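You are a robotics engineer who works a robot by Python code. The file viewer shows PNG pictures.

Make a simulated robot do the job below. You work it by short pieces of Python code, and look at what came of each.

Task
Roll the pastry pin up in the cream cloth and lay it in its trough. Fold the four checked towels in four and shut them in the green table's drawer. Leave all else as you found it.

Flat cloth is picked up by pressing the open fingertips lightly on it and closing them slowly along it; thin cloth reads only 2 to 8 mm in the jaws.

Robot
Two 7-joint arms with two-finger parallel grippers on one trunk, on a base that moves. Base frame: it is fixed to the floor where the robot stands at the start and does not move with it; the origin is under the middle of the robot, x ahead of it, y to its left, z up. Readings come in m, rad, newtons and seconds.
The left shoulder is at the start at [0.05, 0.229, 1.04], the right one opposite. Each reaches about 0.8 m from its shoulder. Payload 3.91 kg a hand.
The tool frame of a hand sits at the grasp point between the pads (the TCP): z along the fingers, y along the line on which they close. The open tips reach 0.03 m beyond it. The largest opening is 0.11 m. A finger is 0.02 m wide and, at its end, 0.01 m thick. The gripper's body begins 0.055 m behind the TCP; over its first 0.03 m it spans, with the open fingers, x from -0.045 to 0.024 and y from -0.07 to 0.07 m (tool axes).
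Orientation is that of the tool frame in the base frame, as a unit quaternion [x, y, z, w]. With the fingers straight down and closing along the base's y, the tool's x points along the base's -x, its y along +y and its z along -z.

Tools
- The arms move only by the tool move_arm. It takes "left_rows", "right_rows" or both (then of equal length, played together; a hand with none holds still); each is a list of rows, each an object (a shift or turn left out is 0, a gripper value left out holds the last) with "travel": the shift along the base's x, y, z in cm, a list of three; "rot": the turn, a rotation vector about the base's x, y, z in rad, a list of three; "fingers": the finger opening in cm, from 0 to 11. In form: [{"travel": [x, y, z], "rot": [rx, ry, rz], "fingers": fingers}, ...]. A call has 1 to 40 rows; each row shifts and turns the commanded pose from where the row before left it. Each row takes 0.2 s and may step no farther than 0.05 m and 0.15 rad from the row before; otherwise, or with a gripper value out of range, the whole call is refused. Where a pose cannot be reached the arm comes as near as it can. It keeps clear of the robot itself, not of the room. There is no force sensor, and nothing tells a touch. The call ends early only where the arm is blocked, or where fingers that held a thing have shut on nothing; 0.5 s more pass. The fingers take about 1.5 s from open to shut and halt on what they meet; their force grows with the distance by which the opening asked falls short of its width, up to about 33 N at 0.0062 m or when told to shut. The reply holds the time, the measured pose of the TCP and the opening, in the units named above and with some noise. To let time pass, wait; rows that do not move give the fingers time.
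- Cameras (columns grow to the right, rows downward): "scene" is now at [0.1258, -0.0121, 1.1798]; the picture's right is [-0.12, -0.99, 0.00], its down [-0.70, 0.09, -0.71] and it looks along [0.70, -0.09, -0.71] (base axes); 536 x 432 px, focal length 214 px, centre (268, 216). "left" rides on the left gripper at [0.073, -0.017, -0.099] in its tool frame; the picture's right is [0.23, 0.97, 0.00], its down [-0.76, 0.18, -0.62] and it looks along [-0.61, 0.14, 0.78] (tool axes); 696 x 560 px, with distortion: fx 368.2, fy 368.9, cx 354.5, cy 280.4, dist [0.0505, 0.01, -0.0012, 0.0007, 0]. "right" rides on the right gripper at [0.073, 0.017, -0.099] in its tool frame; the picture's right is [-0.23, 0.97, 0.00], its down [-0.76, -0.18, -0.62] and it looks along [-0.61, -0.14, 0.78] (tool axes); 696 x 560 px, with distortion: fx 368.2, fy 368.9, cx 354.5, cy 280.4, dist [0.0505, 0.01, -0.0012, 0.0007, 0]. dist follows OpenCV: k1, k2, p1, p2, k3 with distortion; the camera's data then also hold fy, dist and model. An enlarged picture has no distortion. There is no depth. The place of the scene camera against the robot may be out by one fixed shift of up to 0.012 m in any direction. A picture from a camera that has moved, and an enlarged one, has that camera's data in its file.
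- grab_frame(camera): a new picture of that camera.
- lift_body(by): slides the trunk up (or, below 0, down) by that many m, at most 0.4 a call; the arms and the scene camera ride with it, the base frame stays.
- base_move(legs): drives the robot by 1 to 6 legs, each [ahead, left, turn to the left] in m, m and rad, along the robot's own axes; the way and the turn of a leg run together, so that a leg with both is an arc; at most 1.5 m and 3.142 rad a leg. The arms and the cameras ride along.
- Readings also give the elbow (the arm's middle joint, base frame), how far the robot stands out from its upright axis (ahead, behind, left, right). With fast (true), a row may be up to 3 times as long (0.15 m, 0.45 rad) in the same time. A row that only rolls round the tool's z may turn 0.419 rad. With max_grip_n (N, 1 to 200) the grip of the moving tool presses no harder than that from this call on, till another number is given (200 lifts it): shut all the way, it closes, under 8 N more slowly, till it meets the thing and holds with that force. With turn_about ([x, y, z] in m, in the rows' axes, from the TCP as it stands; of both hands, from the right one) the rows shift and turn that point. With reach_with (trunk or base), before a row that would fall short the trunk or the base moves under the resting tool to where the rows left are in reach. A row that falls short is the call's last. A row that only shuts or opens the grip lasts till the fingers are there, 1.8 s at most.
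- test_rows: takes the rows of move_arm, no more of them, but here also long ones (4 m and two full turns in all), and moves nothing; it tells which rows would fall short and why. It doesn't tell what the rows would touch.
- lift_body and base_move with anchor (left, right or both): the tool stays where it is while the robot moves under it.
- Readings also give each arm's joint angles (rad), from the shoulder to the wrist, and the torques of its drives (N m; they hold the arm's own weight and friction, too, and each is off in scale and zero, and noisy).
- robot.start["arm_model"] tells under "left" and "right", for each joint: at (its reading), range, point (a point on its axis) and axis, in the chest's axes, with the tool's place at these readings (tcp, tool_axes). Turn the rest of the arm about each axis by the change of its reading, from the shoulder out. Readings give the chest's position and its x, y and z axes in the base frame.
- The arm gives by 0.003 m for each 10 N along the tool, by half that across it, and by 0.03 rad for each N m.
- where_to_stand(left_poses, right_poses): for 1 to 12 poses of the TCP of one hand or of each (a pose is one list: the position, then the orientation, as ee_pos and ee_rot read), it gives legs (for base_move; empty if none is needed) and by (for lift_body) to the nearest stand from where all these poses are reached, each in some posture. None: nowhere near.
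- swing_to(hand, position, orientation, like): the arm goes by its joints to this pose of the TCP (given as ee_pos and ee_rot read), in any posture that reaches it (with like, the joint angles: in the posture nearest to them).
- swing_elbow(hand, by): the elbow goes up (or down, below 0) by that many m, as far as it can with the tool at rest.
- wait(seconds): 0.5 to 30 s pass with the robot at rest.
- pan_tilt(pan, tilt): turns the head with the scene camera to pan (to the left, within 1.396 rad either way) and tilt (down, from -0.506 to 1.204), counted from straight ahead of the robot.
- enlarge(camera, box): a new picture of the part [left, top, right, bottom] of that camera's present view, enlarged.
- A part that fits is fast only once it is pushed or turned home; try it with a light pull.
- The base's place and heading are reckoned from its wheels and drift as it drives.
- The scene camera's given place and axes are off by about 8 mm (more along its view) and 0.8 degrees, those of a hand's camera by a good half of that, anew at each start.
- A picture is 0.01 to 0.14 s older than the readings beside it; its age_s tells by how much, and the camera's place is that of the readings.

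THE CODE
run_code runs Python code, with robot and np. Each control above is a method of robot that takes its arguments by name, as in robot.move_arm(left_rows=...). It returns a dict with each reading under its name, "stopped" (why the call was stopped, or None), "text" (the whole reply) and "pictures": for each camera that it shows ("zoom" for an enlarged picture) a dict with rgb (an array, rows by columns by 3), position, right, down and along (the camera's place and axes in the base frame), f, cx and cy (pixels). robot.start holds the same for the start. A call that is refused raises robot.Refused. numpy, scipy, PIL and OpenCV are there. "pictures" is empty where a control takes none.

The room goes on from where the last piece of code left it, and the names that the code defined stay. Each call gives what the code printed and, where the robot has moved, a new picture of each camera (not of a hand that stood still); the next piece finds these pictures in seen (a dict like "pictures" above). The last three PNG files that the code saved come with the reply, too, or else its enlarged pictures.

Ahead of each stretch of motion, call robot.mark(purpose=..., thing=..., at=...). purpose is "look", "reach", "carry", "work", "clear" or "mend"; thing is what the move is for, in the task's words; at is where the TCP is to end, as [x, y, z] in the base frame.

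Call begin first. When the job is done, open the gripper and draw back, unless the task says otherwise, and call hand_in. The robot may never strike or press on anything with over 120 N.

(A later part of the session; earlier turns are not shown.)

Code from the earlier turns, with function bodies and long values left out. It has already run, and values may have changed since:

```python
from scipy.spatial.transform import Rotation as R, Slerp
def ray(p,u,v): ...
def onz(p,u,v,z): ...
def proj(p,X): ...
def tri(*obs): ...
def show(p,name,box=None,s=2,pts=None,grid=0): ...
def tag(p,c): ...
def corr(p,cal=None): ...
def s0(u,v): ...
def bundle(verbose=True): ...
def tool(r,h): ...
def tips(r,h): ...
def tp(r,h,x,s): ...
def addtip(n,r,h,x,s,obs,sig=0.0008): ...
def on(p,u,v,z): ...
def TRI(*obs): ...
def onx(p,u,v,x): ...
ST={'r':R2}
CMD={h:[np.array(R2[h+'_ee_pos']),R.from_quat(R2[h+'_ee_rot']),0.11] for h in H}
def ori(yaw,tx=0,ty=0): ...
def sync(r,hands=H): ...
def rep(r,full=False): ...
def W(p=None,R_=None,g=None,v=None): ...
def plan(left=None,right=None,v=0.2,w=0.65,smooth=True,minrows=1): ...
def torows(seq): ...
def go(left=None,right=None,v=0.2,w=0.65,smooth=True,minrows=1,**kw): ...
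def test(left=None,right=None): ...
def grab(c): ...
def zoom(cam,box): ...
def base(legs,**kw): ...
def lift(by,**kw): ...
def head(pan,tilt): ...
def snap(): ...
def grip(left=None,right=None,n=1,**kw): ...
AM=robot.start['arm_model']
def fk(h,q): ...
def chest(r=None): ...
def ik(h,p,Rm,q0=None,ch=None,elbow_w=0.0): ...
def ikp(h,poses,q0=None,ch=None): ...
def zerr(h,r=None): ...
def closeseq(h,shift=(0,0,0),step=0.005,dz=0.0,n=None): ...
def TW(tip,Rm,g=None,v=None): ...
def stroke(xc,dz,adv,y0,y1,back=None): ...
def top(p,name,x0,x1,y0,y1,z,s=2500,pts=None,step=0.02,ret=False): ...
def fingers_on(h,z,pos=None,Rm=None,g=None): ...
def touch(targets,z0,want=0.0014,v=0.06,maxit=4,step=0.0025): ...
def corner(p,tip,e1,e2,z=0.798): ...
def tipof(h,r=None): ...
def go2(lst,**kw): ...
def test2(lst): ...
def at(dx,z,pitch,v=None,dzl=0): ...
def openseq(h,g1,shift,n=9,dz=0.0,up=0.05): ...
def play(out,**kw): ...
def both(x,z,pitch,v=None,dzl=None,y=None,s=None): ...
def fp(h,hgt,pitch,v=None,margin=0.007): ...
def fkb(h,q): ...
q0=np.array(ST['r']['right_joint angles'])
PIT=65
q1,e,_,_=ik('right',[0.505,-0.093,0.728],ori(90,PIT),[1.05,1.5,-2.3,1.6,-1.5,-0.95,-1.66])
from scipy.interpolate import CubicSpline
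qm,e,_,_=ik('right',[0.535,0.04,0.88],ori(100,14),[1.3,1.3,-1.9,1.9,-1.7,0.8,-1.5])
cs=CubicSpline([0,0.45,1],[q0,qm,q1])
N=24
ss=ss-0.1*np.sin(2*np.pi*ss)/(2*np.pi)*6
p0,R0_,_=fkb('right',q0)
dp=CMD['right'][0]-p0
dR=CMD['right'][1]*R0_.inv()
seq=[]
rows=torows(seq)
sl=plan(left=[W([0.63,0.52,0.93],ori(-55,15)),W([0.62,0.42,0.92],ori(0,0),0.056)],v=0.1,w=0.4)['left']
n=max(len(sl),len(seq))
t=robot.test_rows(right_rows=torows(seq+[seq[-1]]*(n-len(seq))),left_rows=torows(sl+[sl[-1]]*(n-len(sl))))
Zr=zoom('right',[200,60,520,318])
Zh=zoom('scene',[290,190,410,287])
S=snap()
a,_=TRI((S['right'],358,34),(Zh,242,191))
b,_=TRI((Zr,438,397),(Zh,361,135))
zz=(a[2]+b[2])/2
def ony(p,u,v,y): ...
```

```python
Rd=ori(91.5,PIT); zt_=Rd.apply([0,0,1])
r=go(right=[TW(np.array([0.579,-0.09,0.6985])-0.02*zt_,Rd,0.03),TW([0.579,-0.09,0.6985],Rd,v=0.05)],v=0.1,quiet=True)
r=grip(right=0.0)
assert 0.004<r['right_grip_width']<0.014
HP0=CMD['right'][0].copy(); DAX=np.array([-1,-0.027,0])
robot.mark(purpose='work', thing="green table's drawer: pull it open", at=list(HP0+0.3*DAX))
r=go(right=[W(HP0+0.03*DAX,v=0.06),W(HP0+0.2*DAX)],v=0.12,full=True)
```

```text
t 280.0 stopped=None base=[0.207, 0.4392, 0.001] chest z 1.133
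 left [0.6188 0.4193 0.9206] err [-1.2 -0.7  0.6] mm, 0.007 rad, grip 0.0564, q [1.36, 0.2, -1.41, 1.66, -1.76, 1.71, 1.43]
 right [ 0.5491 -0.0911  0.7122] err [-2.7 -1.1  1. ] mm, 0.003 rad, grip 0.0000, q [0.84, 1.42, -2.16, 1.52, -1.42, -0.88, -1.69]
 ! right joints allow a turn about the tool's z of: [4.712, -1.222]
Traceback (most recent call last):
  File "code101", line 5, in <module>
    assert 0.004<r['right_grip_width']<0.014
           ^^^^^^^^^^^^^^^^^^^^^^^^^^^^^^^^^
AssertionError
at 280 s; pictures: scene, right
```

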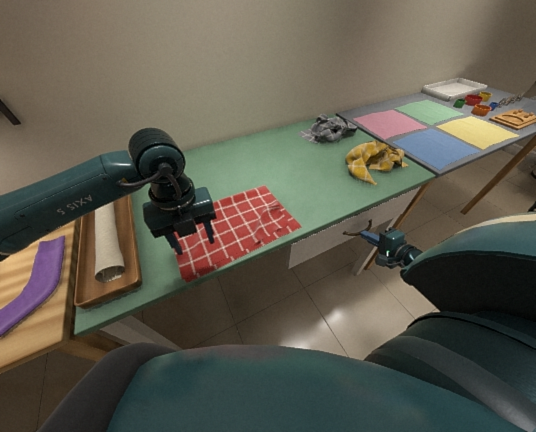

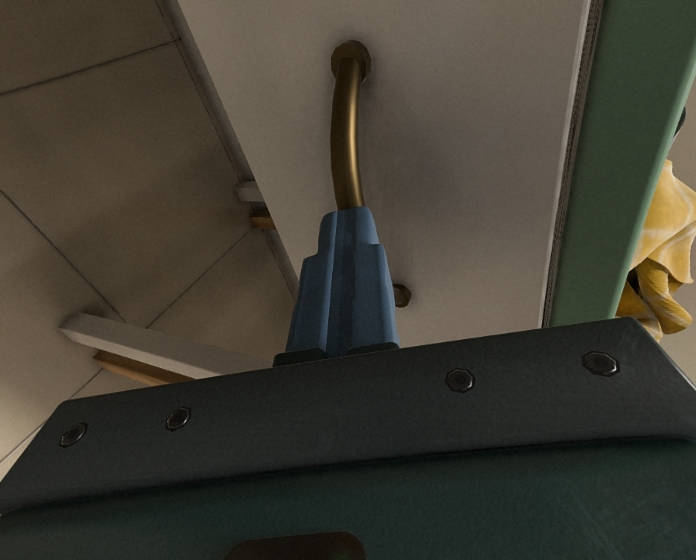

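```python
S2=snap()
print(TRI((S['right'],358,34),(S2['right'],351,61)),TRI((Zr,438,397),(S2['right'],399,295)))
print(TRI((S2['right'],351,61),(Zh,242,191)),TRI((S2['right'],399,295),(Zh,361,135)), tipof('right'))
```

```text
(array([ 0.6136, -0.0387,  0.6946]), [0.0001, 0.0001]) (array([ 0.6126, -0.1575,  0.6988]), [0.0002, 0.0002])
(array([ 0.597 , -0.0336,  0.7006]), [0.0035, 0.0035]) (array([ 0.5958, -0.1428,  0.7074]), [0.0013, 0.0013]) [ 0.57631358 -0.09110222  0.69957378]
at 280 s; pictures: none, as the robot has not moved
```

```python
robot.mark(purpose='mend', thing="green table's drawer handle", at=[0.568,-0.096,0.705])
r=go(right=[TW([0.574,-0.093,0.7005],Rd,0.027,v=0.04),TW([0.595,-0.096,0.692],Rd,v=0.04)],quiet=True,smooth=False)
r=grip(right=0.0)
assert 0.004<r['right_grip_width']<0.014
HP0=CMD['right'][0].copy(); DAX=np.array([-1,-0.027,0])
robot.mark(purpose='work', thing="green table's drawer: pull it open", at=list(HP0+0.3*DAX))
r=go(right=[W(HP0+0.03*DAX,v=0.06),W(HP0+0.2*DAX)],v=0.12,full=True)
```

```text
t 282.6 stopped=None base=[0.207, 0.4392, 0.001] chest z 1.133
 left [0.6192 0.4192 0.9205] err [-0.8 -0.8  0.5] mm, 0.007 rad, grip 0.0564, q [1.36, 0.2, -1.41, 1.66, -1.76, 1.71, 1.43]
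 right [ 0.5681 -0.0962  0.7057] err [ 0.3 -0.2  1. ] mm, 0.008 rad, grip 0.0100, q [0.84, 1.37, -2.14, 1.45, -1.42, -0.86, -1.65]
 ! right joints allow a turn about the tool's z of: [4.538, -1.222]
t 285.5 stopped=None base=[0.207, 0.4392, 0.001] chest z 1.134
 left [0.6193 0.4193 0.9204] err [-0.7 -0.7  0.4] mm, 0.007 rad, grip 0.0564, q [1.36, 0.2, -1.41, 1.66, -1.76, 1.71, 1.43]
    tq [13.35, -1.06, 5.77, -0.33, -0.08, 0.02, -0.01] elbow [0.5592, 0.7101, 1.073]
 right [ 0.3699 -0.102   0.7058] err [ 2.1 -0.6  1.1] mm, 0.013 rad, grip 0.0100, q [0.32, 1.44, -2.13, 1.5, -1.49, -1.39, -1.64]
    tq [-2.55, 10.38, -3.24, 0.45, -0.2, 0.29, -0.03] elbow [0.267, -0.096, 1.076]
 ! right joints allow a turn about the tool's z of: [4.538, -1.222]
at 285 s; pictures: scene, right
```

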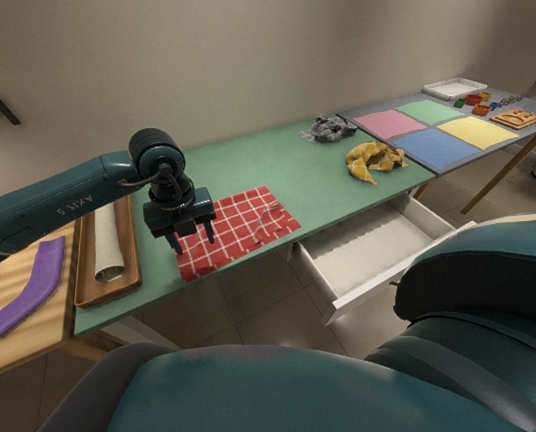

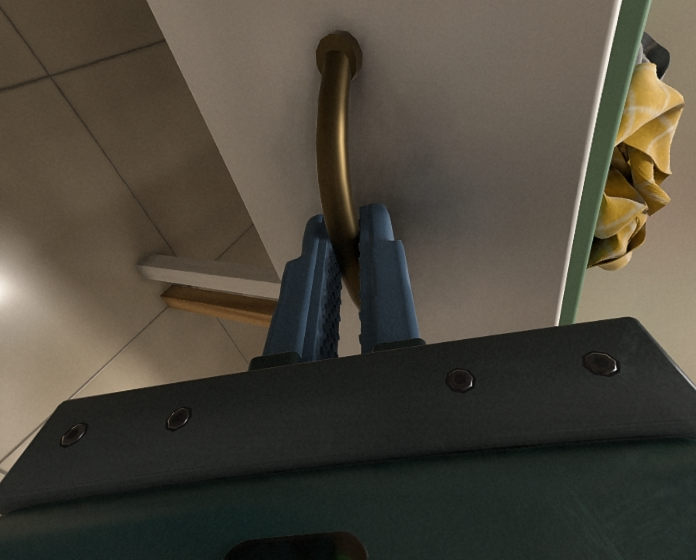

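```python
TP0=HP0+Rd.apply([0,0,0.018])
def hpose(d,pitch): 
    Rm=ori(91.5,pitch); return W(TP0+d*DAX-Rm.apply([0,0,0.018]),Rm)
for d,pt in ((0.24,63),(0.27,61),(0.30,59),(0.325,57),(0.35,55)):
    r=go(right=hpose(d,pt),v=0.06,quiet=True)
    e=r['right_ee_pos'][0]-CMD['right'][0][0]; print(d,round(e,4),r['right_grip_width'],r['right_joint angles'])
    if e>0.0045 or r['right_grip_width']<0.008: break
Z=zoom('scene',[280,170,480,331])
```

```text
0.24 0.0021 0.01 [0.239, 1.429, -2.168, 1.492, -1.487, -1.468, -1.635]
0.27 0.0019 0.01 [0.178, 1.417, -2.192, 1.478, -1.478, -1.52, -1.632]
0.3 0.0014 0.01 [0.031, 1.405, -2.115, 1.456, -1.482, -1.557, -1.627]
0.325 0.0014 0.01 [-0.021, 1.386, -2.135, 1.435, -1.47, -1.592, -1.62]
0.35 0.011 0.01 [-0.058, 1.372, -2.145, 1.419, -1.461, -1.614, -1.616]
at 293 s; pictures: scene, right, 297_zoom.png
```

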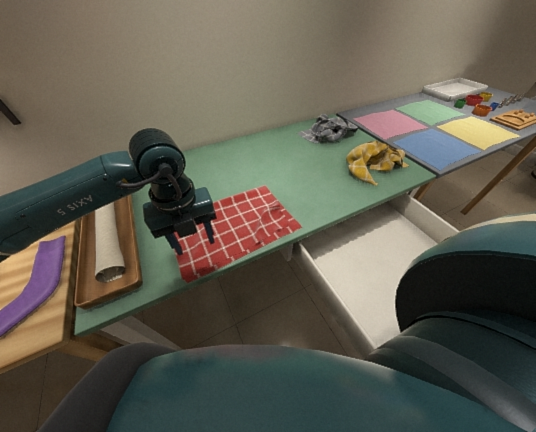

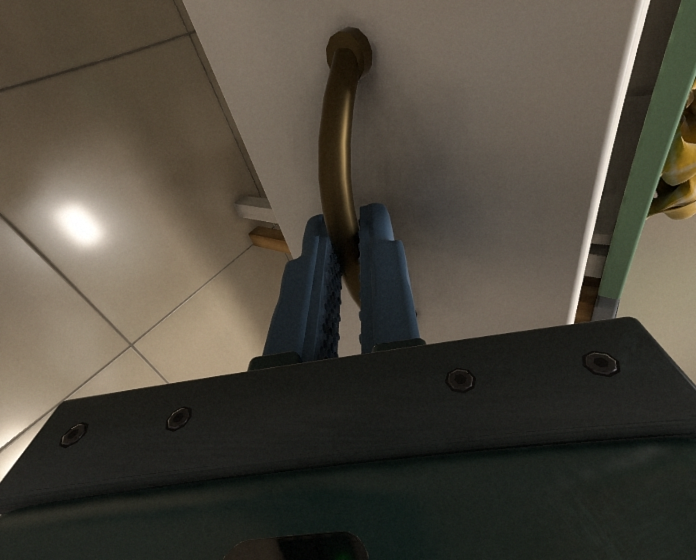

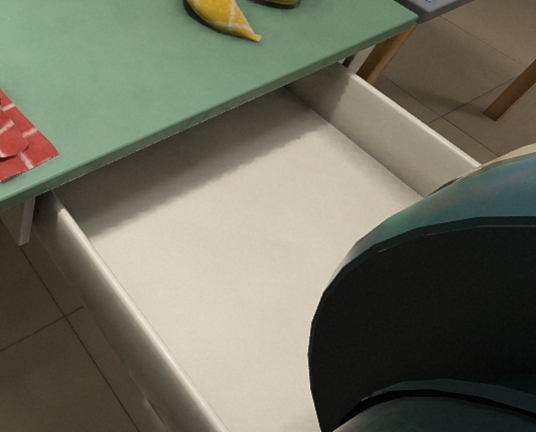

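```python
robot.mark(purpose='clear', thing="green table's drawer handle", at=[0.19,-0.105,0.74])
r=go(right=hpose(0.338,55),v=0.05,quiet=True)
r=grip(right=0.028)
def jpath(h,qs,ts,g1=None,vmax=0.045,wmax=0.135,show_=False):
    cs=CubicSpline(ts,qs,bc_type='natural')
    ss=np.linspace(0,1,200); F=[fkb(h,cs(s)) for s in ss]
    d=np.r_[0,np.cumsum([max(np.linalg.norm(b[0]-a[0])/vmax,(b[1]*a[1].inv()).magnitude()/wmax,np.abs(cs(s1)-cs(s0)).max()/0.2) for a,b,s0,s1 in zip(F[:-1],F[1:],ss[:-1],ss[1:])])]
    N=int(np.ceil(d[-1]))+1; u=np.r_[0,np.linspace(0.5,N-1.5,N-1),N-1]/(N-1)*d[-1]
    p0,R0_,_=F[0]; dp=CMD[h][0]-p0; dR=CMD[h][1]*R0_.inv(); g0=CMD[h][2]; g1=g0 if g1 is None else g1; seq=[]
    for s in np.interp(u,d,ss):
        p,Rm,pts=fkb(h,cs(s)); seq.append((p+dp*(1-s),R.from_rotvec(dR.as_rotvec()*(1-s))*Rm,g0+(g1-g0)*np.clip((s-0.5)*2.5,0,1)))
        if show_: print('%.2f'%s,'tip',(p+Rm.apply([0,0,.03])).round(3),'z',Rm.apply([0,0,1]).round(2),'wrist',pts[5].round(2),'elb',pts[3].round(2))
    return seq
q0=np.array(r['right_joint angles']); qs=[q0]
for p,Rm,qi in [([0.185,-0.105,0.745],ori(90,50),None),([0.21,-0.09,0.84],ori(85,30),[0.5,2.0,-2.0,1.8,-1.6,-0.7,-1.4]),([0.42,-0.02,0.91],ori(60,5),[1.3,2.0,-1.6,2.1,-1.7,1.0,-0.8]),([0.80,0.32,0.885],ori(3.5),[1.4,0.3,-1.6,1.2,-1.7,1.4,0.6])]:
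    q,e,er,el=ik('right',p,Rm,qs[-1] if qi is None else qi); print(q.round(2),round(e,4)); qs.append(q)
seq=jpath('right',qs,[0,0.07,0.22,0.52,1],g1=0.056,show_=True)
print(robot.test_rows(right_rows=torows(seq))['text'])
```

```text
t 293.9 stopped=None base=[0.207, 0.4392, 0.001] chest z 1.134
 left [0.6193 0.4192 0.9205] err [-0.7 -0.8  0.5] mm, 0.007 rad, grip 0.0564, q [1.36, 0.2, -1.41, 1.66, -1.76, 1.71, 1.43]
 right [ 0.2308 -0.1056  0.7065] err [-0.6 -0.5 -0.9] mm, 0.003 rad, grip 0.0281, q [-0.04, 1.39, -2.14, 1.44, -1.48, -1.57, -1.62]
 ! right joints allow a turn about the tool's z of: [4.538, -1.396]
[-0.11  1.47 -2.2   1.53 -1.51 -1.62 -1.61] 0.0
[ 0.24  2.17 -2.18  2.03 -1.94 -0.83 -1.42] 0.0
[ 1.25  2.14 -1.52  2.34 -1.62  1.21 -0.82] 0.0
[ 1.46  0.29 -1.57  0.99 -1.65  1.49  0.64] 0.0
0.00 tip [ 0.255 -0.105  0.689] z [ 0.82  0.   -0.57] wrist [ 0.07 -0.11  0.82] elb [ 0.25 -0.09  1.06]
0.02 tip [ 0.235 -0.104  0.7  ] z [ 0.81 -0.   -0.59] wrist [ 0.06 -0.1   0.83] elb [ 0.24 -0.09  1.07]
0.08 tip [ 0.205 -0.106  0.731] z [ 0.76  0.   -0.65] wrist [ 0.04 -0.11  0.87] elb [ 0.24 -0.1   1.1 ]
0.13 tip [ 0.202 -0.11   0.765] z [ 0.68  0.01 -0.74] wrist [ 0.05 -0.11  0.93] elb [ 0.25 -0.1   1.16]
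0.16 tip [ 0.208 -0.107  0.789] z [ 0.61  0.02 -0.79] wrist [ 0.07 -0.11  0.96] elb [ 0.24 -0.09  1.21]
0.19 tip [ 0.215 -0.099  0.805] z [ 0.55  0.01 -0.83] wrist [ 0.09 -0.1   0.99] elb [ 0.23 -0.08  1.25]
0.22 tip [ 0.224 -0.091  0.813] z [ 0.5   0.   -0.86] wrist [ 0.11 -0.09  1.  ] elb [ 0.21 -0.06  1.28]
0.24 tip [ 0.235 -0.084  0.817] z [ 0.46 -0.02 -0.89] wrist [ 0.13 -0.08  1.01] elb [ 0.19 -0.04  1.3 ]
0.27 tip [ 0.249 -0.078  0.817] z [ 0.42 -0.04 -0.91] wrist [ 0.16 -0.07  1.02] elb [ 0.17 -0.03  1.31]
0.30 tip [ 0.265 -0.074  0.816] z [ 0.38 -0.06 -0.92] wrist [ 0.18 -0.06  1.02] elb [ 0.15 -0.02  1.31]
0.32 tip [ 0.283 -0.07   0.816] z [ 0.34 -0.07 -0.94] wrist [ 0.21 -0.05  1.02] elb [ 0.13 -0.01  1.31]
0.35 tip [ 0.302 -0.066  0.817] z [ 0.3  -0.08 -0.95] wrist [ 0.24 -0.05  1.03] elb [ 0.11 -0.01  1.3 ]
0.38 tip [ 0.322 -0.06   0.82 ] z [ 0.26 -0.08 -0.96] wrist [ 0.26 -0.04  1.03] elb [ 0.1  -0.01  1.28]
0.40 tip [ 0.343 -0.053  0.827] z [ 0.22 -0.07 -0.97] wrist [ 0.29 -0.04  1.04] elb [ 0.09 -0.02  1.26]
0.43 tip [ 0.364 -0.045  0.837] z [ 0.18 -0.05 -0.98] wrist [ 0.32 -0.03  1.05] elb [ 0.09 -0.03  1.24]
0.47 tip [ 0.387 -0.035  0.852] z [ 0.14 -0.03 -0.99] wrist [ 0.36 -0.03  1.07] elb [ 0.09 -0.04  1.22]
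0.50 tip [ 0.412 -0.024  0.871] z [ 0.1  -0.01 -0.99] wrist [ 0.39 -0.02  1.09] elb [ 0.11 -0.06  1.19]
0.55 tip [ 0.441 -0.014  0.895] z [ 0.06  0.01 -1.  ] wrist [ 0.43 -0.02  1.11] elb [ 0.14 -0.07  1.17]
0.60 tip [ 0.475 -0.003  0.92 ] z [ 0.03  0.02 -1.  ] wrist [ 0.47 -0.01  1.14] elb [ 0.18 -0.09  1.15]
0.64 tip [0.512 0.008 0.941] z [ 0.02  0.04 -1.  ] wrist [0.51 0.   1.16] elb [ 0.23 -0.1   1.14]
0.69 tip [0.551 0.024 0.954] z [ 0.    0.05 -1.  ] wrist [0.55 0.01 1.17] elb [ 0.28 -0.1   1.14]
0.73 tip [0.59  0.044 0.961] z [-0.01  0.06 -1.  ] wrist [0.59 0.03 1.18] elb [ 0.32 -0.09  1.14]
0.77 tip [0.627 0.068 0.961] z [-0.02  0.07 -1.  ] wrist [0.63 0.05 1.18] elb [ 0.37 -0.08  1.13]
0.80 tip [0.662 0.095 0.956] z [-0.03  0.08 -1.  ] wrist [0.67 0.08 1.18] elb [ 0.41 -0.06  1.13]
0.84 tip [0.693 0.125 0.947] z [-0.04  0.08 -1.  ] wrist [0.7  0.11 1.17] elb [ 0.44 -0.04  1.13]
0.87 tip [0.721 0.157 0.934] z [-0.04  0.07 -1.  ] wrist [0.73 0.14 1.15] elb [ 0.47 -0.01  1.13]
0.90 tip [0.745 0.191 0.918] z [-0.04  0.06 -1.  ] wrist [0.75 0.18 1.14] elb [0.5  0.02 1.12]
0.93 tip [0.765 0.226 0.901] z [-0.04  0.05 -1.  ] wrist [0.77 0.22 1.12] elb [0.52 0.05 1.12]
0.96 tip [0.782 0.263 0.882] z [-0.03  0.03 -1.  ] wrist [0.79 0.26 1.1 ] elb [0.54 0.08 1.11]
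0.99 tip [0.795 0.3   0.864] z [-0.01  0.01 -1.  ] wrist [0.8  0.3  1.08] elb [0.55 0.12 1.1 ]
1.00 tip [0.8   0.32  0.855] z [ 0.  0. -1.] wrist [0.8  0.32 1.08] elb [0.56 0.14 1.1 ]
right hand would fall short: row 27, 28, 29, 30 (row 27: joint 1, 2 at its end (1 is at the shoulder); short by 0.03 m and 0.052 rad; another posture of the arm reaches the last pose; with reach_with the robot looks for a place from which the rows are in reach)
at 294 s; pictures: scene, right
```

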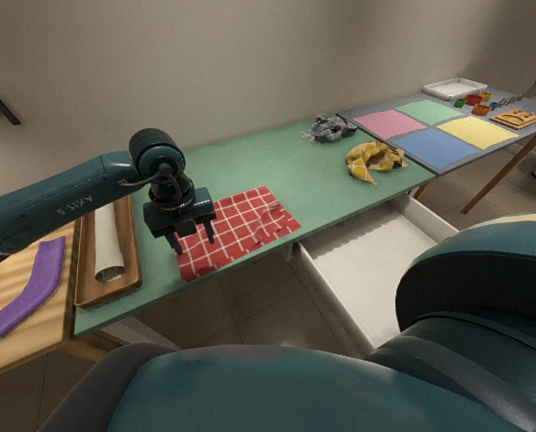

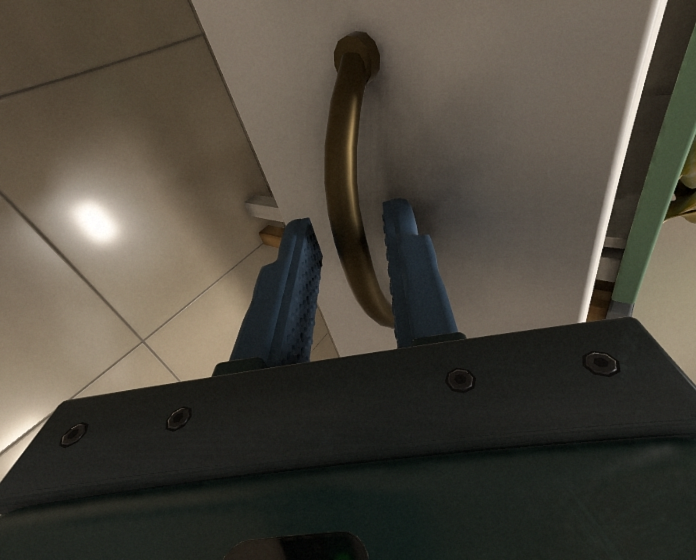

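```python
def tryv(vias,ts):
    qs=[q0]
    for p,Rm,qi in vias:
        q,e,er,el=ik('right',p,Rm,qs[-1] if qi is None else qi); qs.append(q)
    print(np.round(qs,2))
    seq=jpath('right',qs,ts,g1=0.056)
    tp_=np.array([p+Rm.apply([0,0,.03]) for p,Rm,g in seq])
    print(len(seq),tp_[::2].round(3).tolist())
    tx=robot.test_rows(right_rows=torows(seq))['text']; print(tx); return seq,tx
seq,tx=tryv([([0.19,-0.105,0.74],ori(90,52),None),([0.225,-0.11,0.82],ori(88,38),[0.2,1.6,-2.1,1.85,-1.6,-1.0,-1.55]),([0.42,-0.09,0.85],ori(85,25),[0.9,1.6,-2.0,1.9,-1.6,0.1,-1.3]),([0.58,0.04,0.89],ori(65,8),[1.2,1.35,-1.5,2.1,-1.7,1.2,-0.7]),([0.80,0.32,0.885],ori(3.5),[1.4,0.3,-1.6,1.2,-1.7,1.4,0.6])],[0,0.06,0.2,0.42,0.66,1])
```

```text
[[-0.04  1.39 -2.14  1.44 -1.48 -1.57 -1.62]
 [-0.11  1.44 -2.2   1.51 -1.5  -1.65 -1.61]
 [ 0.07  1.97 -2.12  1.89 -1.79 -1.11 -1.51]
 [ 0.91  2.19 -1.71  2.13 -1.51  0.36 -1.63]
 [ 1.26  1.53 -1.44  2.07 -1.75  1.3  -0.56]
 [ 1.46  0.29 -1.57  0.99 -1.65  1.49  0.64]]
29 [[0.256, -0.105, 0.69], [0.209, -0.106, 0.733], [0.226, -0.109, 0.787], [0.268, -0.116, 0.801], [0.315, -0.129, 0.804], [0.366, -0.129, 0.808], [0.42, -0.101, 0.819], [0.469, -0.05, 0.836], [0.513, -0.004, 0.851], [0.559, 0.026, 0.858], [0.619, 0.062, 0.863], [0.683, 0.114, 0.862], [0.738, 0.181, 0.857], [0.779, 0.258, 0.853], [0.8, 0.32, 0.855]]
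right hand would fall short: row 17, 18, 19, 20, 21, 22, 23, 24, 25, 26, 27, 28 (row 17: joint 2, 5 at its end (1 is at the shoulder); short by 0.007 m and 0.017 rad; another posture of the arm reaches the last pose; with reach_with the robot looks for a place from which the rows are in reach)
at 294 s; pictures: scene
```

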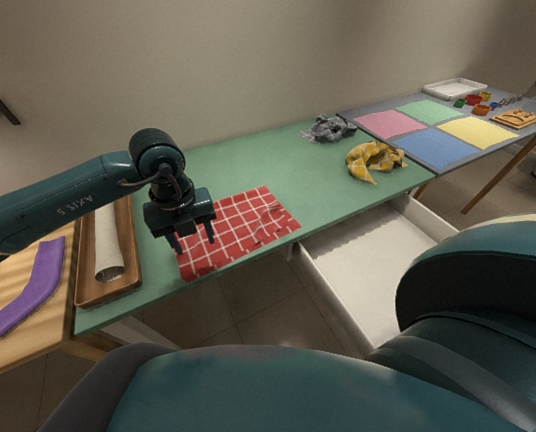

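```python
Rw=[W([0.19,-0.105,0.738],ori(90,53),v=0.12),W([0.215,-0.11,0.83],ori(88,42))]
t=test(None,Rw); assert 'every row is in reach' in t['text']
r=go(right=Rw,v=0.18)
qa=np.array(r['right_joint angles'])
goal=(np.array([0.78,0.29,0.93]),ori(3.5))
qb,e,_,_=ik('right',*goal,[1.5,0.4,-1.6,1.2,-1.7,1.5,0.6]); print(qb.round(2))
for s in np.linspace(0,1,11):
    p,Rm,pts=fkb('right',qa+(qb-qa)*s); print('%.1f'%s,(p+Rm.apply([0,0,.03])).round(3),Rm.apply([0,0,1]).round(2),pts[5].round(2))
```

```text
every row is in reach
t 295.7 stopped=None base=[0.207, 0.4392, 0.001] chest z 1.133
 left [0.6193 0.4191 0.9205] err [-0.7 -0.9  0.5] mm, 0.007 rad, grip 0.0564, q [1.36, 0.2, -1.41, 1.66, -1.76, 1.71, 1.43]
 right [ 0.2144 -0.1113  0.8296] err [-0.6 -1.3 -0.4] mm, 0.002 rad, grip 0.0281, q [-0.15, 1.89, -2.06, 1.86, -1.72, -1.35, -1.53]
 ! right joints allow a turn about the tool's z of: [4.538, -1.396]
[ 1.53  0.43 -1.54  1.19 -1.61  1.57  0.7 ]
0.0 [ 0.234 -0.111  0.808] [ 0.67 -0.   -0.74] [ 0.09 -0.11  0.97]
0.1 [ 0.263 -0.083  0.719] [ 0.61  0.08 -0.79] [ 0.13 -0.1   0.89]
0.2 [ 0.313 -0.047  0.646] [ 0.54  0.17 -0.83] [ 0.2  -0.08  0.83]
0.3 [ 0.38  -0.005  0.594] [ 0.46  0.24 -0.85] [ 0.28 -0.06  0.78]
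0.4 [0.458 0.04  0.566] [ 0.39  0.29 -0.87] [ 0.37 -0.02  0.76]
0.5 [0.54  0.087 0.565] [ 0.31  0.32 -0.9 ] [0.47 0.02 0.76]
0.6 [0.618 0.134 0.591] [ 0.23  0.32 -0.92] [0.57 0.06 0.79]
0.7 [0.687 0.179 0.641] [ 0.16  0.29 -0.95] [0.65 0.12 0.85]
0.8 [0.739 0.22  0.713] [ 0.09  0.22 -0.97] [0.72 0.17 0.93]
0.9 [0.771 0.258 0.801] [ 0.04  0.13 -0.99] [0.76 0.23 1.02]
1.0 [0.78 0.29 0.9 ] [ 0. -0. -1.] [0.78 0.29 1.12]
at 296 s; pictures: scene, right
```

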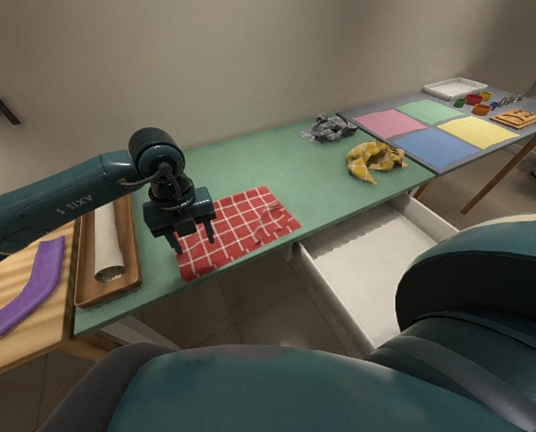

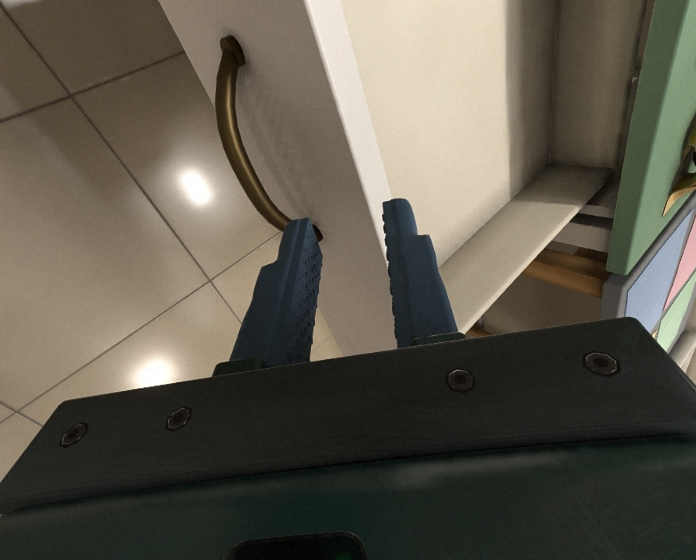

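```python
robot.mark(purpose='reach', thing='red checked towel, middle of its folded edge', at=[0.812,0.325,0.83])
Rw=[TW([0.33,-0.11,0.815],ori(88,48)),TW([0.50,-0.08,0.815],ori(88,52))]
ikp('right',[(w['p'],w['R']) for w in Rw]);
t=test(None,Rw); assert 'every row is in reach' in t['text']
r=go(right=Rw,v=0.18,full=True)
q0=np.array(r['right_joint angles'])
```

```text
right [ 0.308 -0.11   0.835] [-0.09  2.   -1.82  1.96 -1.69 -1.16 -1.5 ] err 0.000 0.00 elbow [ 0.26 -0.08  1.24]
right [ 0.476 -0.08   0.833] [ 0.03  2.   -1.36  2.06 -1.4  -0.69 -1.64] err 0.000 0.00 elbow [ 0.26 -0.08  1.24]
every row is in reach
t 298.2 stopped=None base=[0.207, 0.4392, 0.001] chest z 1.133
 left [0.6193 0.4191 0.9204] err [-0.7 -0.9  0.4] mm, 0.007 rad, grip 0.0564, q [1.36, 0.2, -1.41, 1.66, -1.76, 1.71, 1.43]
    tq [13.28, -1.0, 5.88, -0.41, -0.06, 0.07, 0.02] elbow [0.559, 0.71, 1.0728]
 right [ 0.4757 -0.0809  0.8329] err [-0.7 -0.9 -0.6] mm, 0.002 rad, grip 0.0281, q [0.04, 2.0, -1.37, 2.06, -1.4, -0.69, -1.65]
    tq [1.5, 10.31, 1.38, -0.25, -0.15, -0.75, 0.05] elbow [0.258, -0.0811, 1.243]
 ! right joints allow a turn about the tool's z of: [4.712, -1.396]
at 298 s; pictures: scene, right
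```

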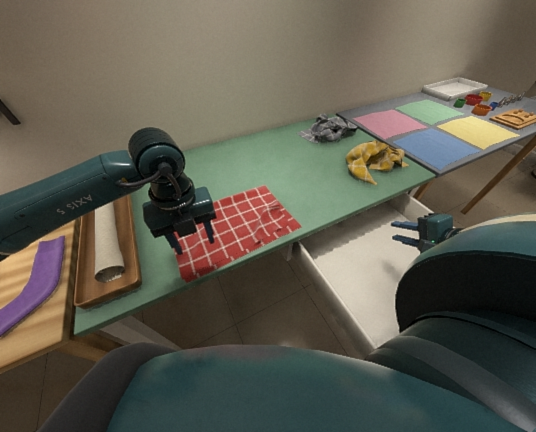

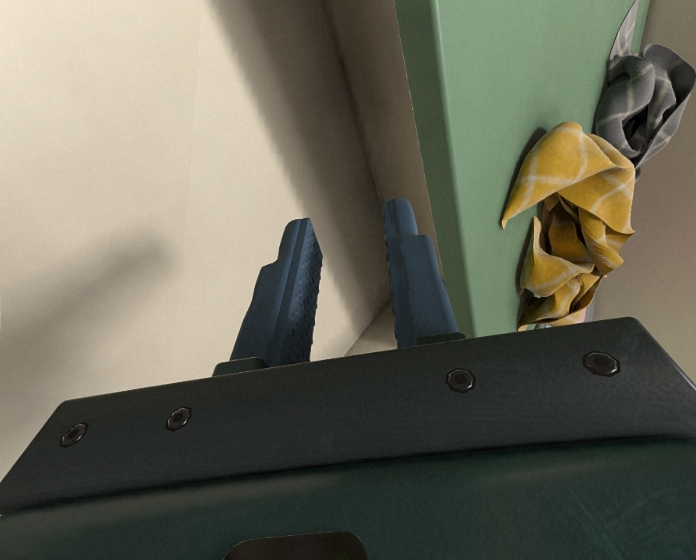

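```python
def jac(h,q):
    a,b,pts,ax=fk(h,q); return a,b,np.r_[np.cross(ax,a-pts).T,ax.T]
def simrows(h,seq,q0=None,ch=None,sub=4):
    cp,cR=ch or chest(); q=np.array(ST['r'][h+'_joint angles'] if q0 is None else q0,float); out=[q.copy()]
    for A,B in zip(seq[:-1],seq[1:]):
        rv=(B[1]*A[1].inv()).as_rotvec()
        for k in range(1,sub+1):
            pt=cR.inv().apply(A[0]+(B[0]-A[0])*k/sub-cp); Rt=cR.inv()*R.from_rotvec(rv*k/sub)*A[1]
            for it in range(2):
                a,b,J=jac(h,q); e=np.r_[pt-a,(Rt*b.inv()).as_rotvec()]
                q=q+J.T@np.linalg.solve(J@J.T+1e-5*np.eye(6),e)
        out.append(q.copy())
    return np.array(out)
lo,hi=np.array(AM['right']['range']).T
rng=np.random.default_rng(0); best=[]
goal=W([0.80,0.32,0.885],ori(3.5),0.056)
for i in range(40):
    v1=TW([rng.uniform(.42,.55),rng.uniform(-.1,.08),rng.uniform(.80,.88)],ori(rng.uniform(60,85),rng.uniform(5,35),rng.uniform(-10,35)))
    v2=TW([0.64,rng.uniform(.05,.2),0.87],ori(35,3))
    seq=plan(right=[v1,v2,goal])['right']; Q=simrows('right',seq,sub=2)
    m=min((Q-lo).min(),(hi-Q).min()); best.append((m-0.5*np.abs(np.diff(Q,axis=0)).max()-0.3*np.abs(Q[-1]-[1.46,.3,-1.57,1,-1.65,1.5,.64]).max(),m,np.abs(np.diff(Q,axis=0)).max(),Q[-1],v1,v2))
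best.sort(key=lambda x:-x[0])
for b in best[:5]: print(round(b[0],2),round(b[1],2),round(b[2],2),b[3].round(2),b[4]['p'].round(2),b[4]['R'].apply([0,0,1]).round(2))
Rw=[best[0][4],best[0][5],goal]
print(robot.test_rows(right_rows=torows(plan(right=Rw)['right']))['text'])
```

```text
-0.45 0.01 0.44 [ 1.11  0.14 -0.76  0.99 -2.39  1.84  0.48] [ 0.44 -0.03  0.83] [ 0.13  0.13 -0.98]
-1.67 -0.64 0.32 [-1.21  3.2   0.31  0.99 -0.32  0.98  0.29] [ 0.48 -0.05  0.88] [ 0.55  0.11 -0.83]
-1.82 -0.8 0.2 [-1.18  3.37 -0.    0.99  0.11  0.97  0.09] [ 0.47 -0.01  0.91] [ 0.25  0.04 -0.97]
-1.86 -0.83 0.2 [-1.18  3.4  -0.06  0.99  0.19  0.97  0.05] [ 0.42 -0.04  0.86] [ 0.37  0.03 -0.93]
-1.87 -0.83 0.24 [-1.18  3.39 -0.05  0.99  0.17  0.97  0.06] [0.48 0.01 0.9 ] [ 0.5   0.12 -0.86]
right hand would fall short: row 18, 19, 20, 21, 22 (row 18: joint 1, 2 at its end (1 is at the shoulder); short by 0.011 m and 0.017 rad; another posture of the arm reaches the last pose; with reach_with the robot looks for a place from which the rows are in reach)
at 298 s; pictures: scene
```

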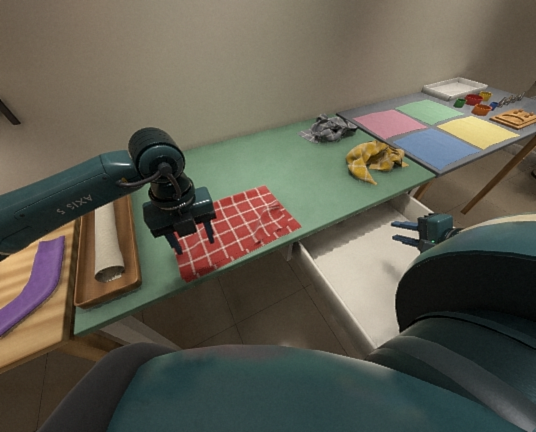

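```python
def lin_check(h,qa,qb):
    F=[fkb(h,qa+(qb-qa)*s) for s in np.linspace(0,1,21)]
    T=np.array([p+Rm.apply([0,0,.03]) for p,Rm,_ in F]); P=np.array([p for p,_,_ in F])
    d=(P[-1]-P[0]); d/=np.linalg.norm(d); dev=np.linalg.norm((P-P[0])-np.outer((P-P[0])@d,d),axis=1).max()
    return T,P[:,2].min(),dev
res=[]
for i in range(150):
    p=[rng.uniform(.40,.62),rng.uniform(-.15,.12),rng.uniform(.92,1.12)]; Rm=ori(rng.uniform(30,90),rng.uniform(0,50),rng.uniform(-20,20))
    qb,e,er,_=ik('right',p,Rm,[1.4,1.6,-1.5,2.1,-1.6,1.0,-1.0])
    if e>0.001 or qb[5]<0.5 or qb[0]<0.9: continue
    T,zmin,dev=lin_check('right',q0,qb); res.append((zmin,dev,T[:,0].max(),qb,p,Rm))
res.sort(key=lambda x:-x[0])
for x in res[:8]: print(round(x[0],3),round(x[1],3),round(x[2],3),x[3].round(2),np.round(x[4],2),x[5].apply([0,0,1]).round(2))
```

```text
0.833 0.084 0.596 [ 1.66  2.1  -1.13  2.46 -1.36  1.17 -0.6 ] [0.51 0.05 1.1 ] [ 0.68  0.13 -0.72]
0.833 0.087 0.559 [ 1.54  2.34 -1.12  2.45 -1.55  1.35 -0.82] [ 0.44 -0.04  1.07] [ 0.49 -0.25 -0.84]
0.833 0.041 0.578 [ 1.41  1.93 -1.48  2.04 -1.63  1.   -1.28] [ 0.56 -0.07  0.96] [ 0.47 -0.01 -0.88]
0.833 0.101 0.582 [ 1.52  2.04 -0.98  2.29 -1.63  1.61 -0.5 ] [ 0.48 -0.06  1.11] [ 0.42 -0.32 -0.85]
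0.833 0.025 0.552 [ 1.44  2.06 -1.64  2.34 -1.52  0.72 -0.64] [0.53 0.04 0.95] [ 0.58  0.26 -0.77]
0.833 0.085 0.575 [ 1.5   2.11 -1.08  2.16 -1.5   1.5  -1.05] [ 0.48 -0.09  1.08] [ 0.4  -0.16 -0.9 ]
0.833 0.034 0.542 [ 1.51  2.18 -1.57  2.19 -1.4   0.95 -1.35] [ 0.5  -0.04  0.97] [ 0.53  0.15 -0.83]
0.833 0.07 0.532 [ 1.34  2.12 -1.13  2.31 -1.53  1.68 -0.76] [ 0.42 -0.05  1.02] [ 0.04 -0.21 -0.98]
at 298 s; pictures: none, as the robot has not moved
```

```python
p=np.array([0.545,0.01,0.97]); Rm=ori(60,25,5)
qb,e,er,_=ik('right',p,Rm,[1.45,1.9,-1.5,2.2,-1.55,1.0,-0.7]); T,zmin,dev=lin_check('right',q0,qb); print(qb.round(2),zmin,dev,T[:,0].max())
assert zmin>0.825 and T[:,0].max()<0.59
r=robot.swing_to(hand='right',position=p.tolist(),orientation=Rm.as_quat().tolist(),like=qb.tolist()); sync(r,['right']); rep(r)
Rw=[W([0.70,0.17,0.93],ori(25,5),0.045),W([0.80,0.325,0.875],ori(3.5),0.056)]
Lw=[W([0.615,0.37,0.90],ori(2)),W([0.615,0.312,0.87],ori(3.5))]
t=test(Lw,Rw); assert 'every row is in reach' in t['text']
r=go(Lw,Rw,v=0.18)
r=head(-0.2,0.85)
```

```text
[ 1.45  1.91 -1.44  2.25 -1.6   1.11 -0.68] 0.8331333078484071 0.052254619191794006 0.5671064243731321
t 301.3 stopped=None base=[0.207, 0.4392, 0.001] chest z 1.134
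 left [0.6193 0.419  0.9203] err [-0.7 -1.   0.3] mm, 0.007 rad, grip 0.0564, q [1.36, 0.2, -1.41, 1.66, -1.76, 1.71, 1.43]
 right [0.5453 0.0098 0.9701] err [0. 0. 0.] mm, 0.000 rad, grip 0.0281, q [1.37, 1.92, -1.39, 2.25, -1.6, 1.08, -0.69]
every row is in reach
t 304.5 stopped=None base=[0.207, 0.4392, 0.001] chest z 1.133
 left [0.6143 0.3115 0.8696] err [-0.7 -0.5 -0.4] mm, 0.008 rad, grip 0.0564, q [1.31, -0.14, -1.5, 1.3, -1.85, 1.61, 1.48]
 right [0.8    0.3254 0.874 ] err [ 0.   0.4 -1. ] mm, 0.009 rad, grip 0.0556, q [1.37, 0.26, -1.42, 0.96, -1.78, 1.55, 0.63]
 ! left joints allow a turn about the tool's z of: [4.363, -1.571] | right joints allow a turn about the tool's z of: [2.443, -3.491]
at 306 s; pictures: scene, right, left
```

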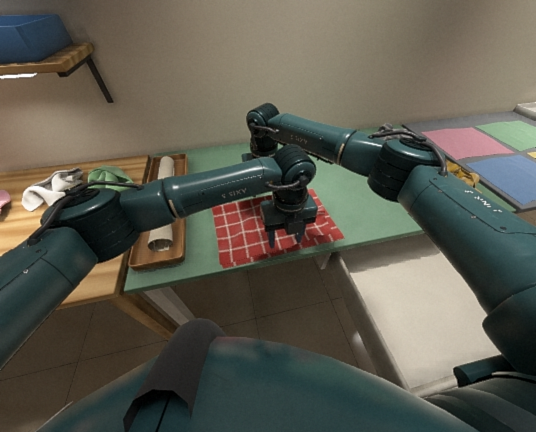

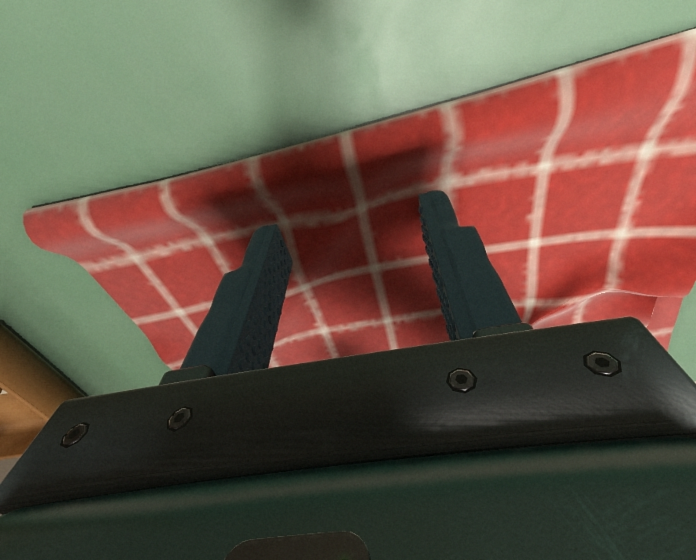

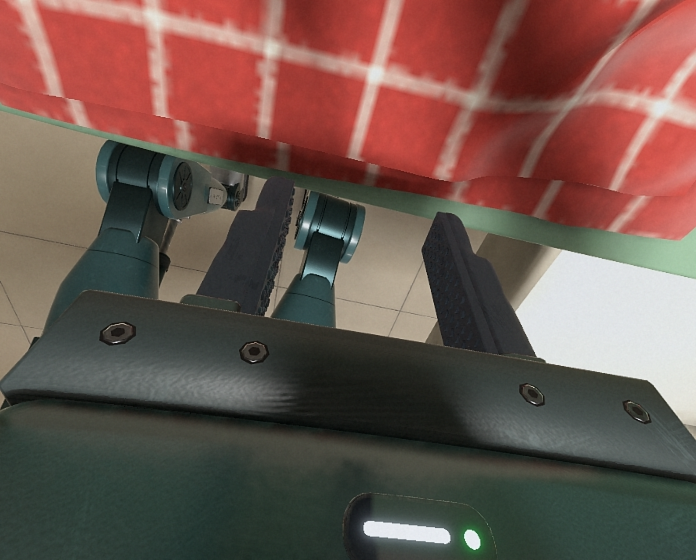

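```python
S=snap()
a=on(S['left'],355,157,0.799); b=on(S['left'],368,186,0.798); print('top',a,'hem',b,[on(S['left'],u,v,0.798).round(4) for u,v in [(265,137),(281,168),(440,179),(455,202)]])
f=on(S['right'],346,134,0.806); print('fold',f,on(S['right'],362,205,0.803),on(S['right'],377,267,0.802))
pf=np.array([(a[0]+b[0])/2+0.0055,(a[1]+b[1])/2]); pb=np.array([f[0]-0.013,f[1]-0.001]); print(pf,pb)
r=go([W([*pf,0.845],ori(3.5),0.058),W([*pf,0.8265],v=0.05)],[W([*pb,0.85],ori(3.5),0.058),W([*pb,0.830],v=0.05)],v=0.1,full=True)
Zl=zoom('left',[220,110,500,335]); Zr=zoom('right',[220,110,500,335])
```

```text
top [0.62242376 0.3193124  0.799     ] hem [0.60976115 0.30881757 0.798     ] [array([0.6191, 0.3619, 0.798 ]), array([0.6066, 0.3526, 0.798 ]), array([0.6232, 0.2755, 0.798 ]), array([0.6138, 0.2628, 0.798 ])]
fold [0.8259339  0.32238176 0.806     ] [0.78967664 0.32083204 0.803     ] [0.74890021 0.31835327 0.802     ]
[0.62159245 0.31406499] [0.8129339  0.32138176]
t 308.0 stopped=None base=[0.207, 0.4392, 0.001] chest z 1.133
 left [0.621  0.313  0.8292] err [-0.6 -1.1  2.7] mm, 0.005 rad, grip 0.0564, q [1.25, -0.15, -1.55, 1.23, -1.9, 1.53, 1.44]
    tq [10.96, -2.69, 3.91, -0.03, -0.07, -0.22, -0.04] elbow [0.546, 0.603, 1.037]
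 right [0.8127 0.322  0.8314] err [-0.2  0.6  1.4] mm, 0.007 rad, grip 0.0481, q [1.32, 0.19, -1.44, 0.8, -1.8, 1.46, 0.54]
    tq [13.95, 0.52, 3.87, 1.16, -0.04, 0.0, 0.08] elbow [0.558, 0.1699, 1.0591]
 ! left joints allow a turn about the tool's z of: [4.363, -1.92] | right joints allow a turn about the tool's z of: [2.443, -3.491]
at 308 s; pictures: scene, right, left, 319_zoom.png, 320_zoom.png
```

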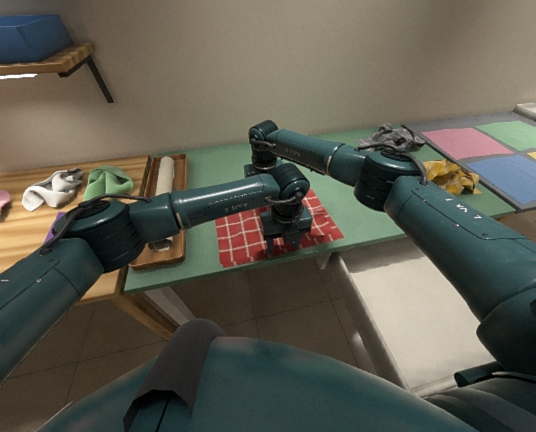

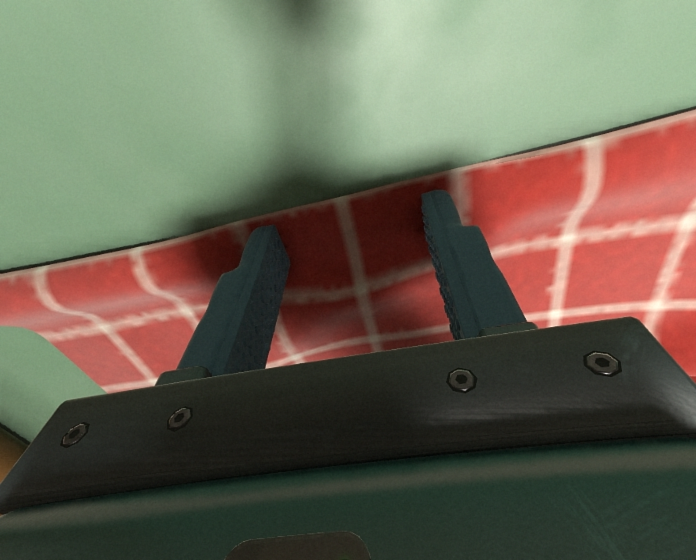

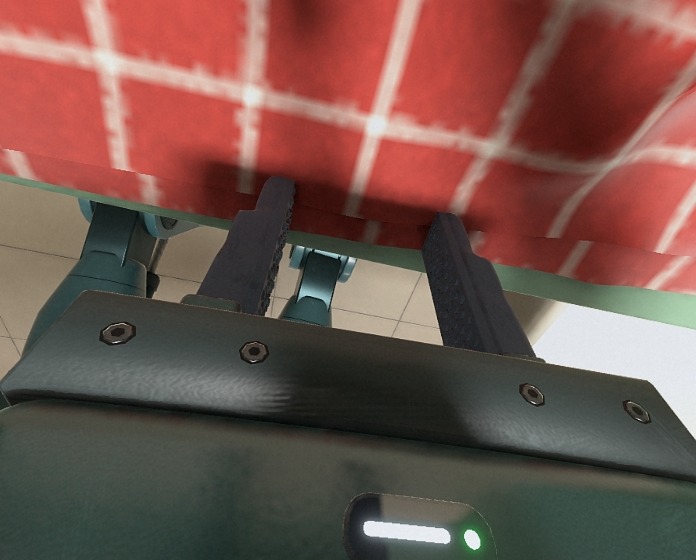

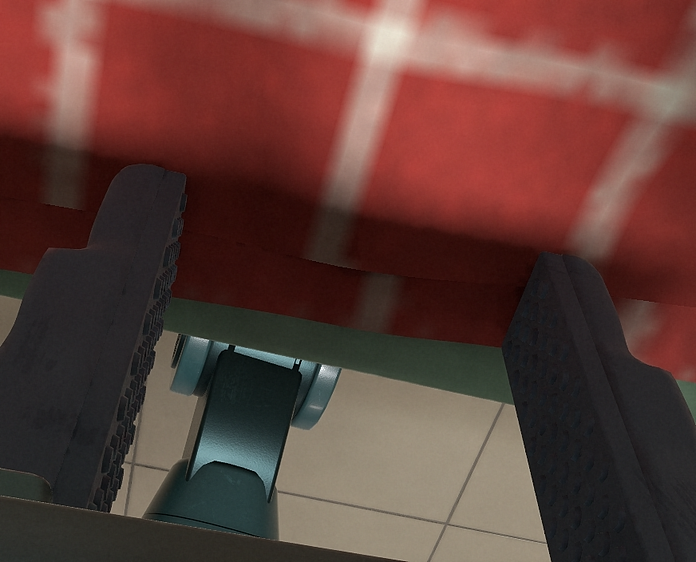

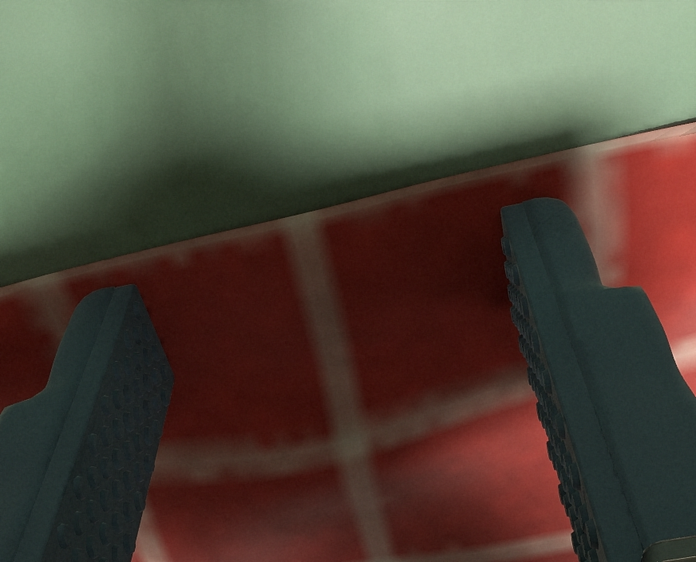

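```python
robot.mark(purpose='work', thing='red checked towel: pinch its middle and lift, for the second fold', at=[0.62,0.31,1.03])
r=play({'left':closeseq('left',shift=(0,0.0005,0),step=0.004,dz=-0.0001),'right':closeseq('right',shift=(0,0.0005,0),step=0.004,dz=-0.0012)})
assert min(r['left_grip_width'],r['right_grip_width'])>0.001
r=go(W(CMD['left'][0]+[0,0,0.045]),W(CMD['right'][0]+[0,0,0.045]),v=0.06)
Z=zoom('scene',[200,170,360,299])
```

```text
t 318.7 stopped=None base=[0.207, 0.4392, 0.001] chest z 1.133
 left [0.621  0.3131 0.8291] err [-0.6 -1.5  2.7] mm, 0.001 rad, grip 0.0038, q [1.25, -0.14, -1.55, 1.23, -1.9, 1.53, 1.44]
 right [0.8128 0.3219 0.8316] err [-0.1  0.   2.8] mm, 0.010 rad, grip 0.0054, q [1.32, 0.2, -1.43, 0.79, -1.8, 1.46, 0.53]
 ! left joints allow a turn about the tool's z of: [4.363, -1.92] | right joints allow a turn about the tool's z of: [2.443, -3.491]
t 320.4 stopped=None base=[0.207, 0.4392, 0.001] chest z 1.133
 left [0.6206 0.3132 0.872 ] err [-1.  -1.4  0.6] mm, 0.002 rad, grip 0.0022, q [1.31, -0.14, -1.49, 1.28, -1.84, 1.61, 1.47]
 right [0.813  0.3213 0.8738] err [ 0.1 -0.6  0. ] mm, 0.010 rad, grip 0.0022, q [1.38, 0.23, -1.42, 0.86, -1.78, 1.54, 0.56]
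 ! left joints allow a turn about the tool's z of: [4.363, -1.571] | right joints allow a turn about the tool's z of: [2.443, -3.491]
at 320 s; pictures: scene, right, left, 324_zoom.png
```

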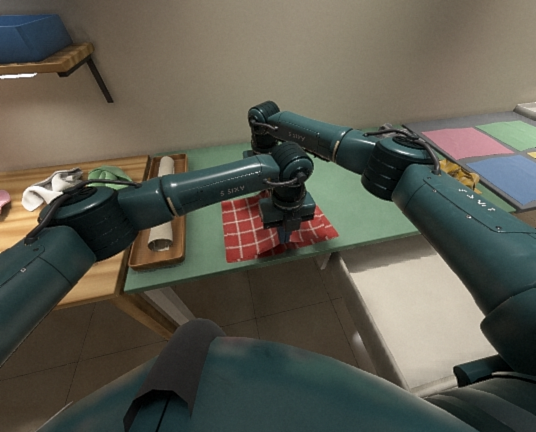

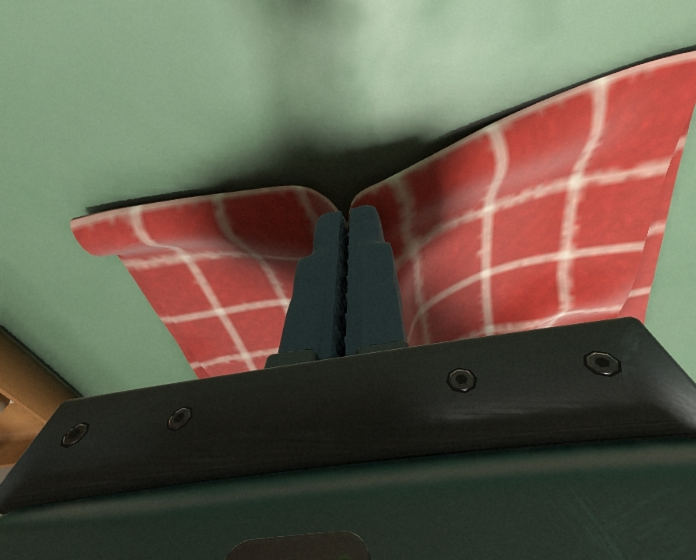

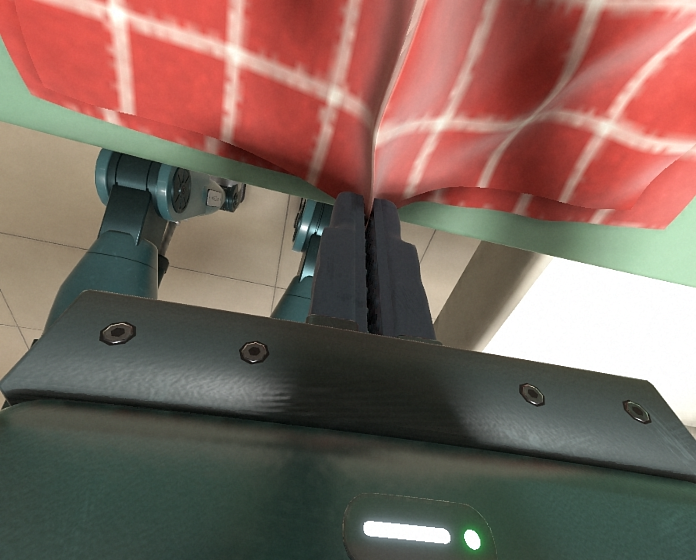

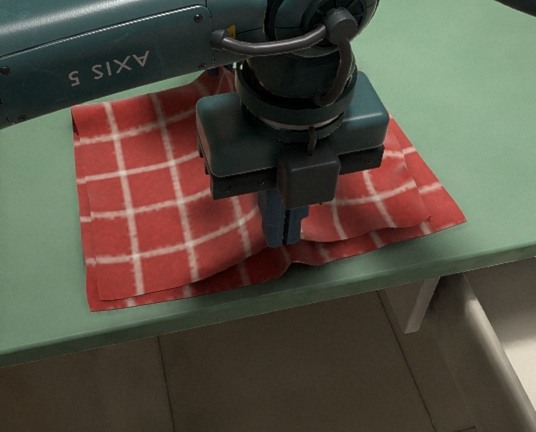

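```python
S=snap()
print([on(Z,u,v,0.798).round(3) for u,v in [(91,311),(467,222),(100,300),(432,220)]],[on(S['left'],u,v,0.798).round(3) for u,v in [(32,94),(668,228)]])
Za=zoom('scene',[255,225,320,270]); 
```

```text
[array([0.605, 0.459, 0.798]), array([0.627, 0.148, 0.798]), array([0.613, 0.451, 0.798]), array([0.635, 0.176, 0.798])] [array([0.613, 0.46 , 0.798]), array([0.636, 0.148, 0.798])]
at 320 s; pictures: 326_zoom.png
```

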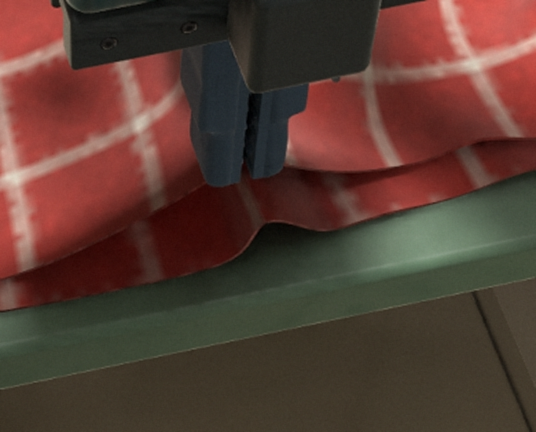

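```python
robot.mark(purpose='mend', thing='red checked towel: lower hem, middle', at=[0.622,0.312,0.828])
r=go(left=[W([0.636,0.3145,0.838],v=0.06),W([0.636,0.3145,0.838],None,0.02,v=0.06),W([0.628,0.3135,0.862],None,0.045,v=0.08),W([0.622,0.312,0.862],None,0.052)],smooth=False)
Zl=zoom('left',[220,90,500,315]); Za=zoom('scene',[255,225,320,270])
```

```text
t 322.2 stopped=None base=[0.207, 0.4392, 0.001] chest z 1.133
 left [0.6212 0.3109 0.8625] err [-0.8 -1.1  0.5] mm, 0.006 rad, grip 0.0521, q [1.3, -0.15, -1.51, 1.26, -1.85, 1.59, 1.46]
 right [0.8129 0.3214 0.8738] err [-0.  -0.5  0. ] mm, 0.010 rad, grip 0.0022, q [1.38, 0.23, -1.42, 0.86, -1.78, 1.54, 0.56]
 ! left joints allow a turn about the tool's z of: [4.363, -1.571]
at 322 s; pictures: scene, left, 328_zoom.png, 329_zoom.png
```

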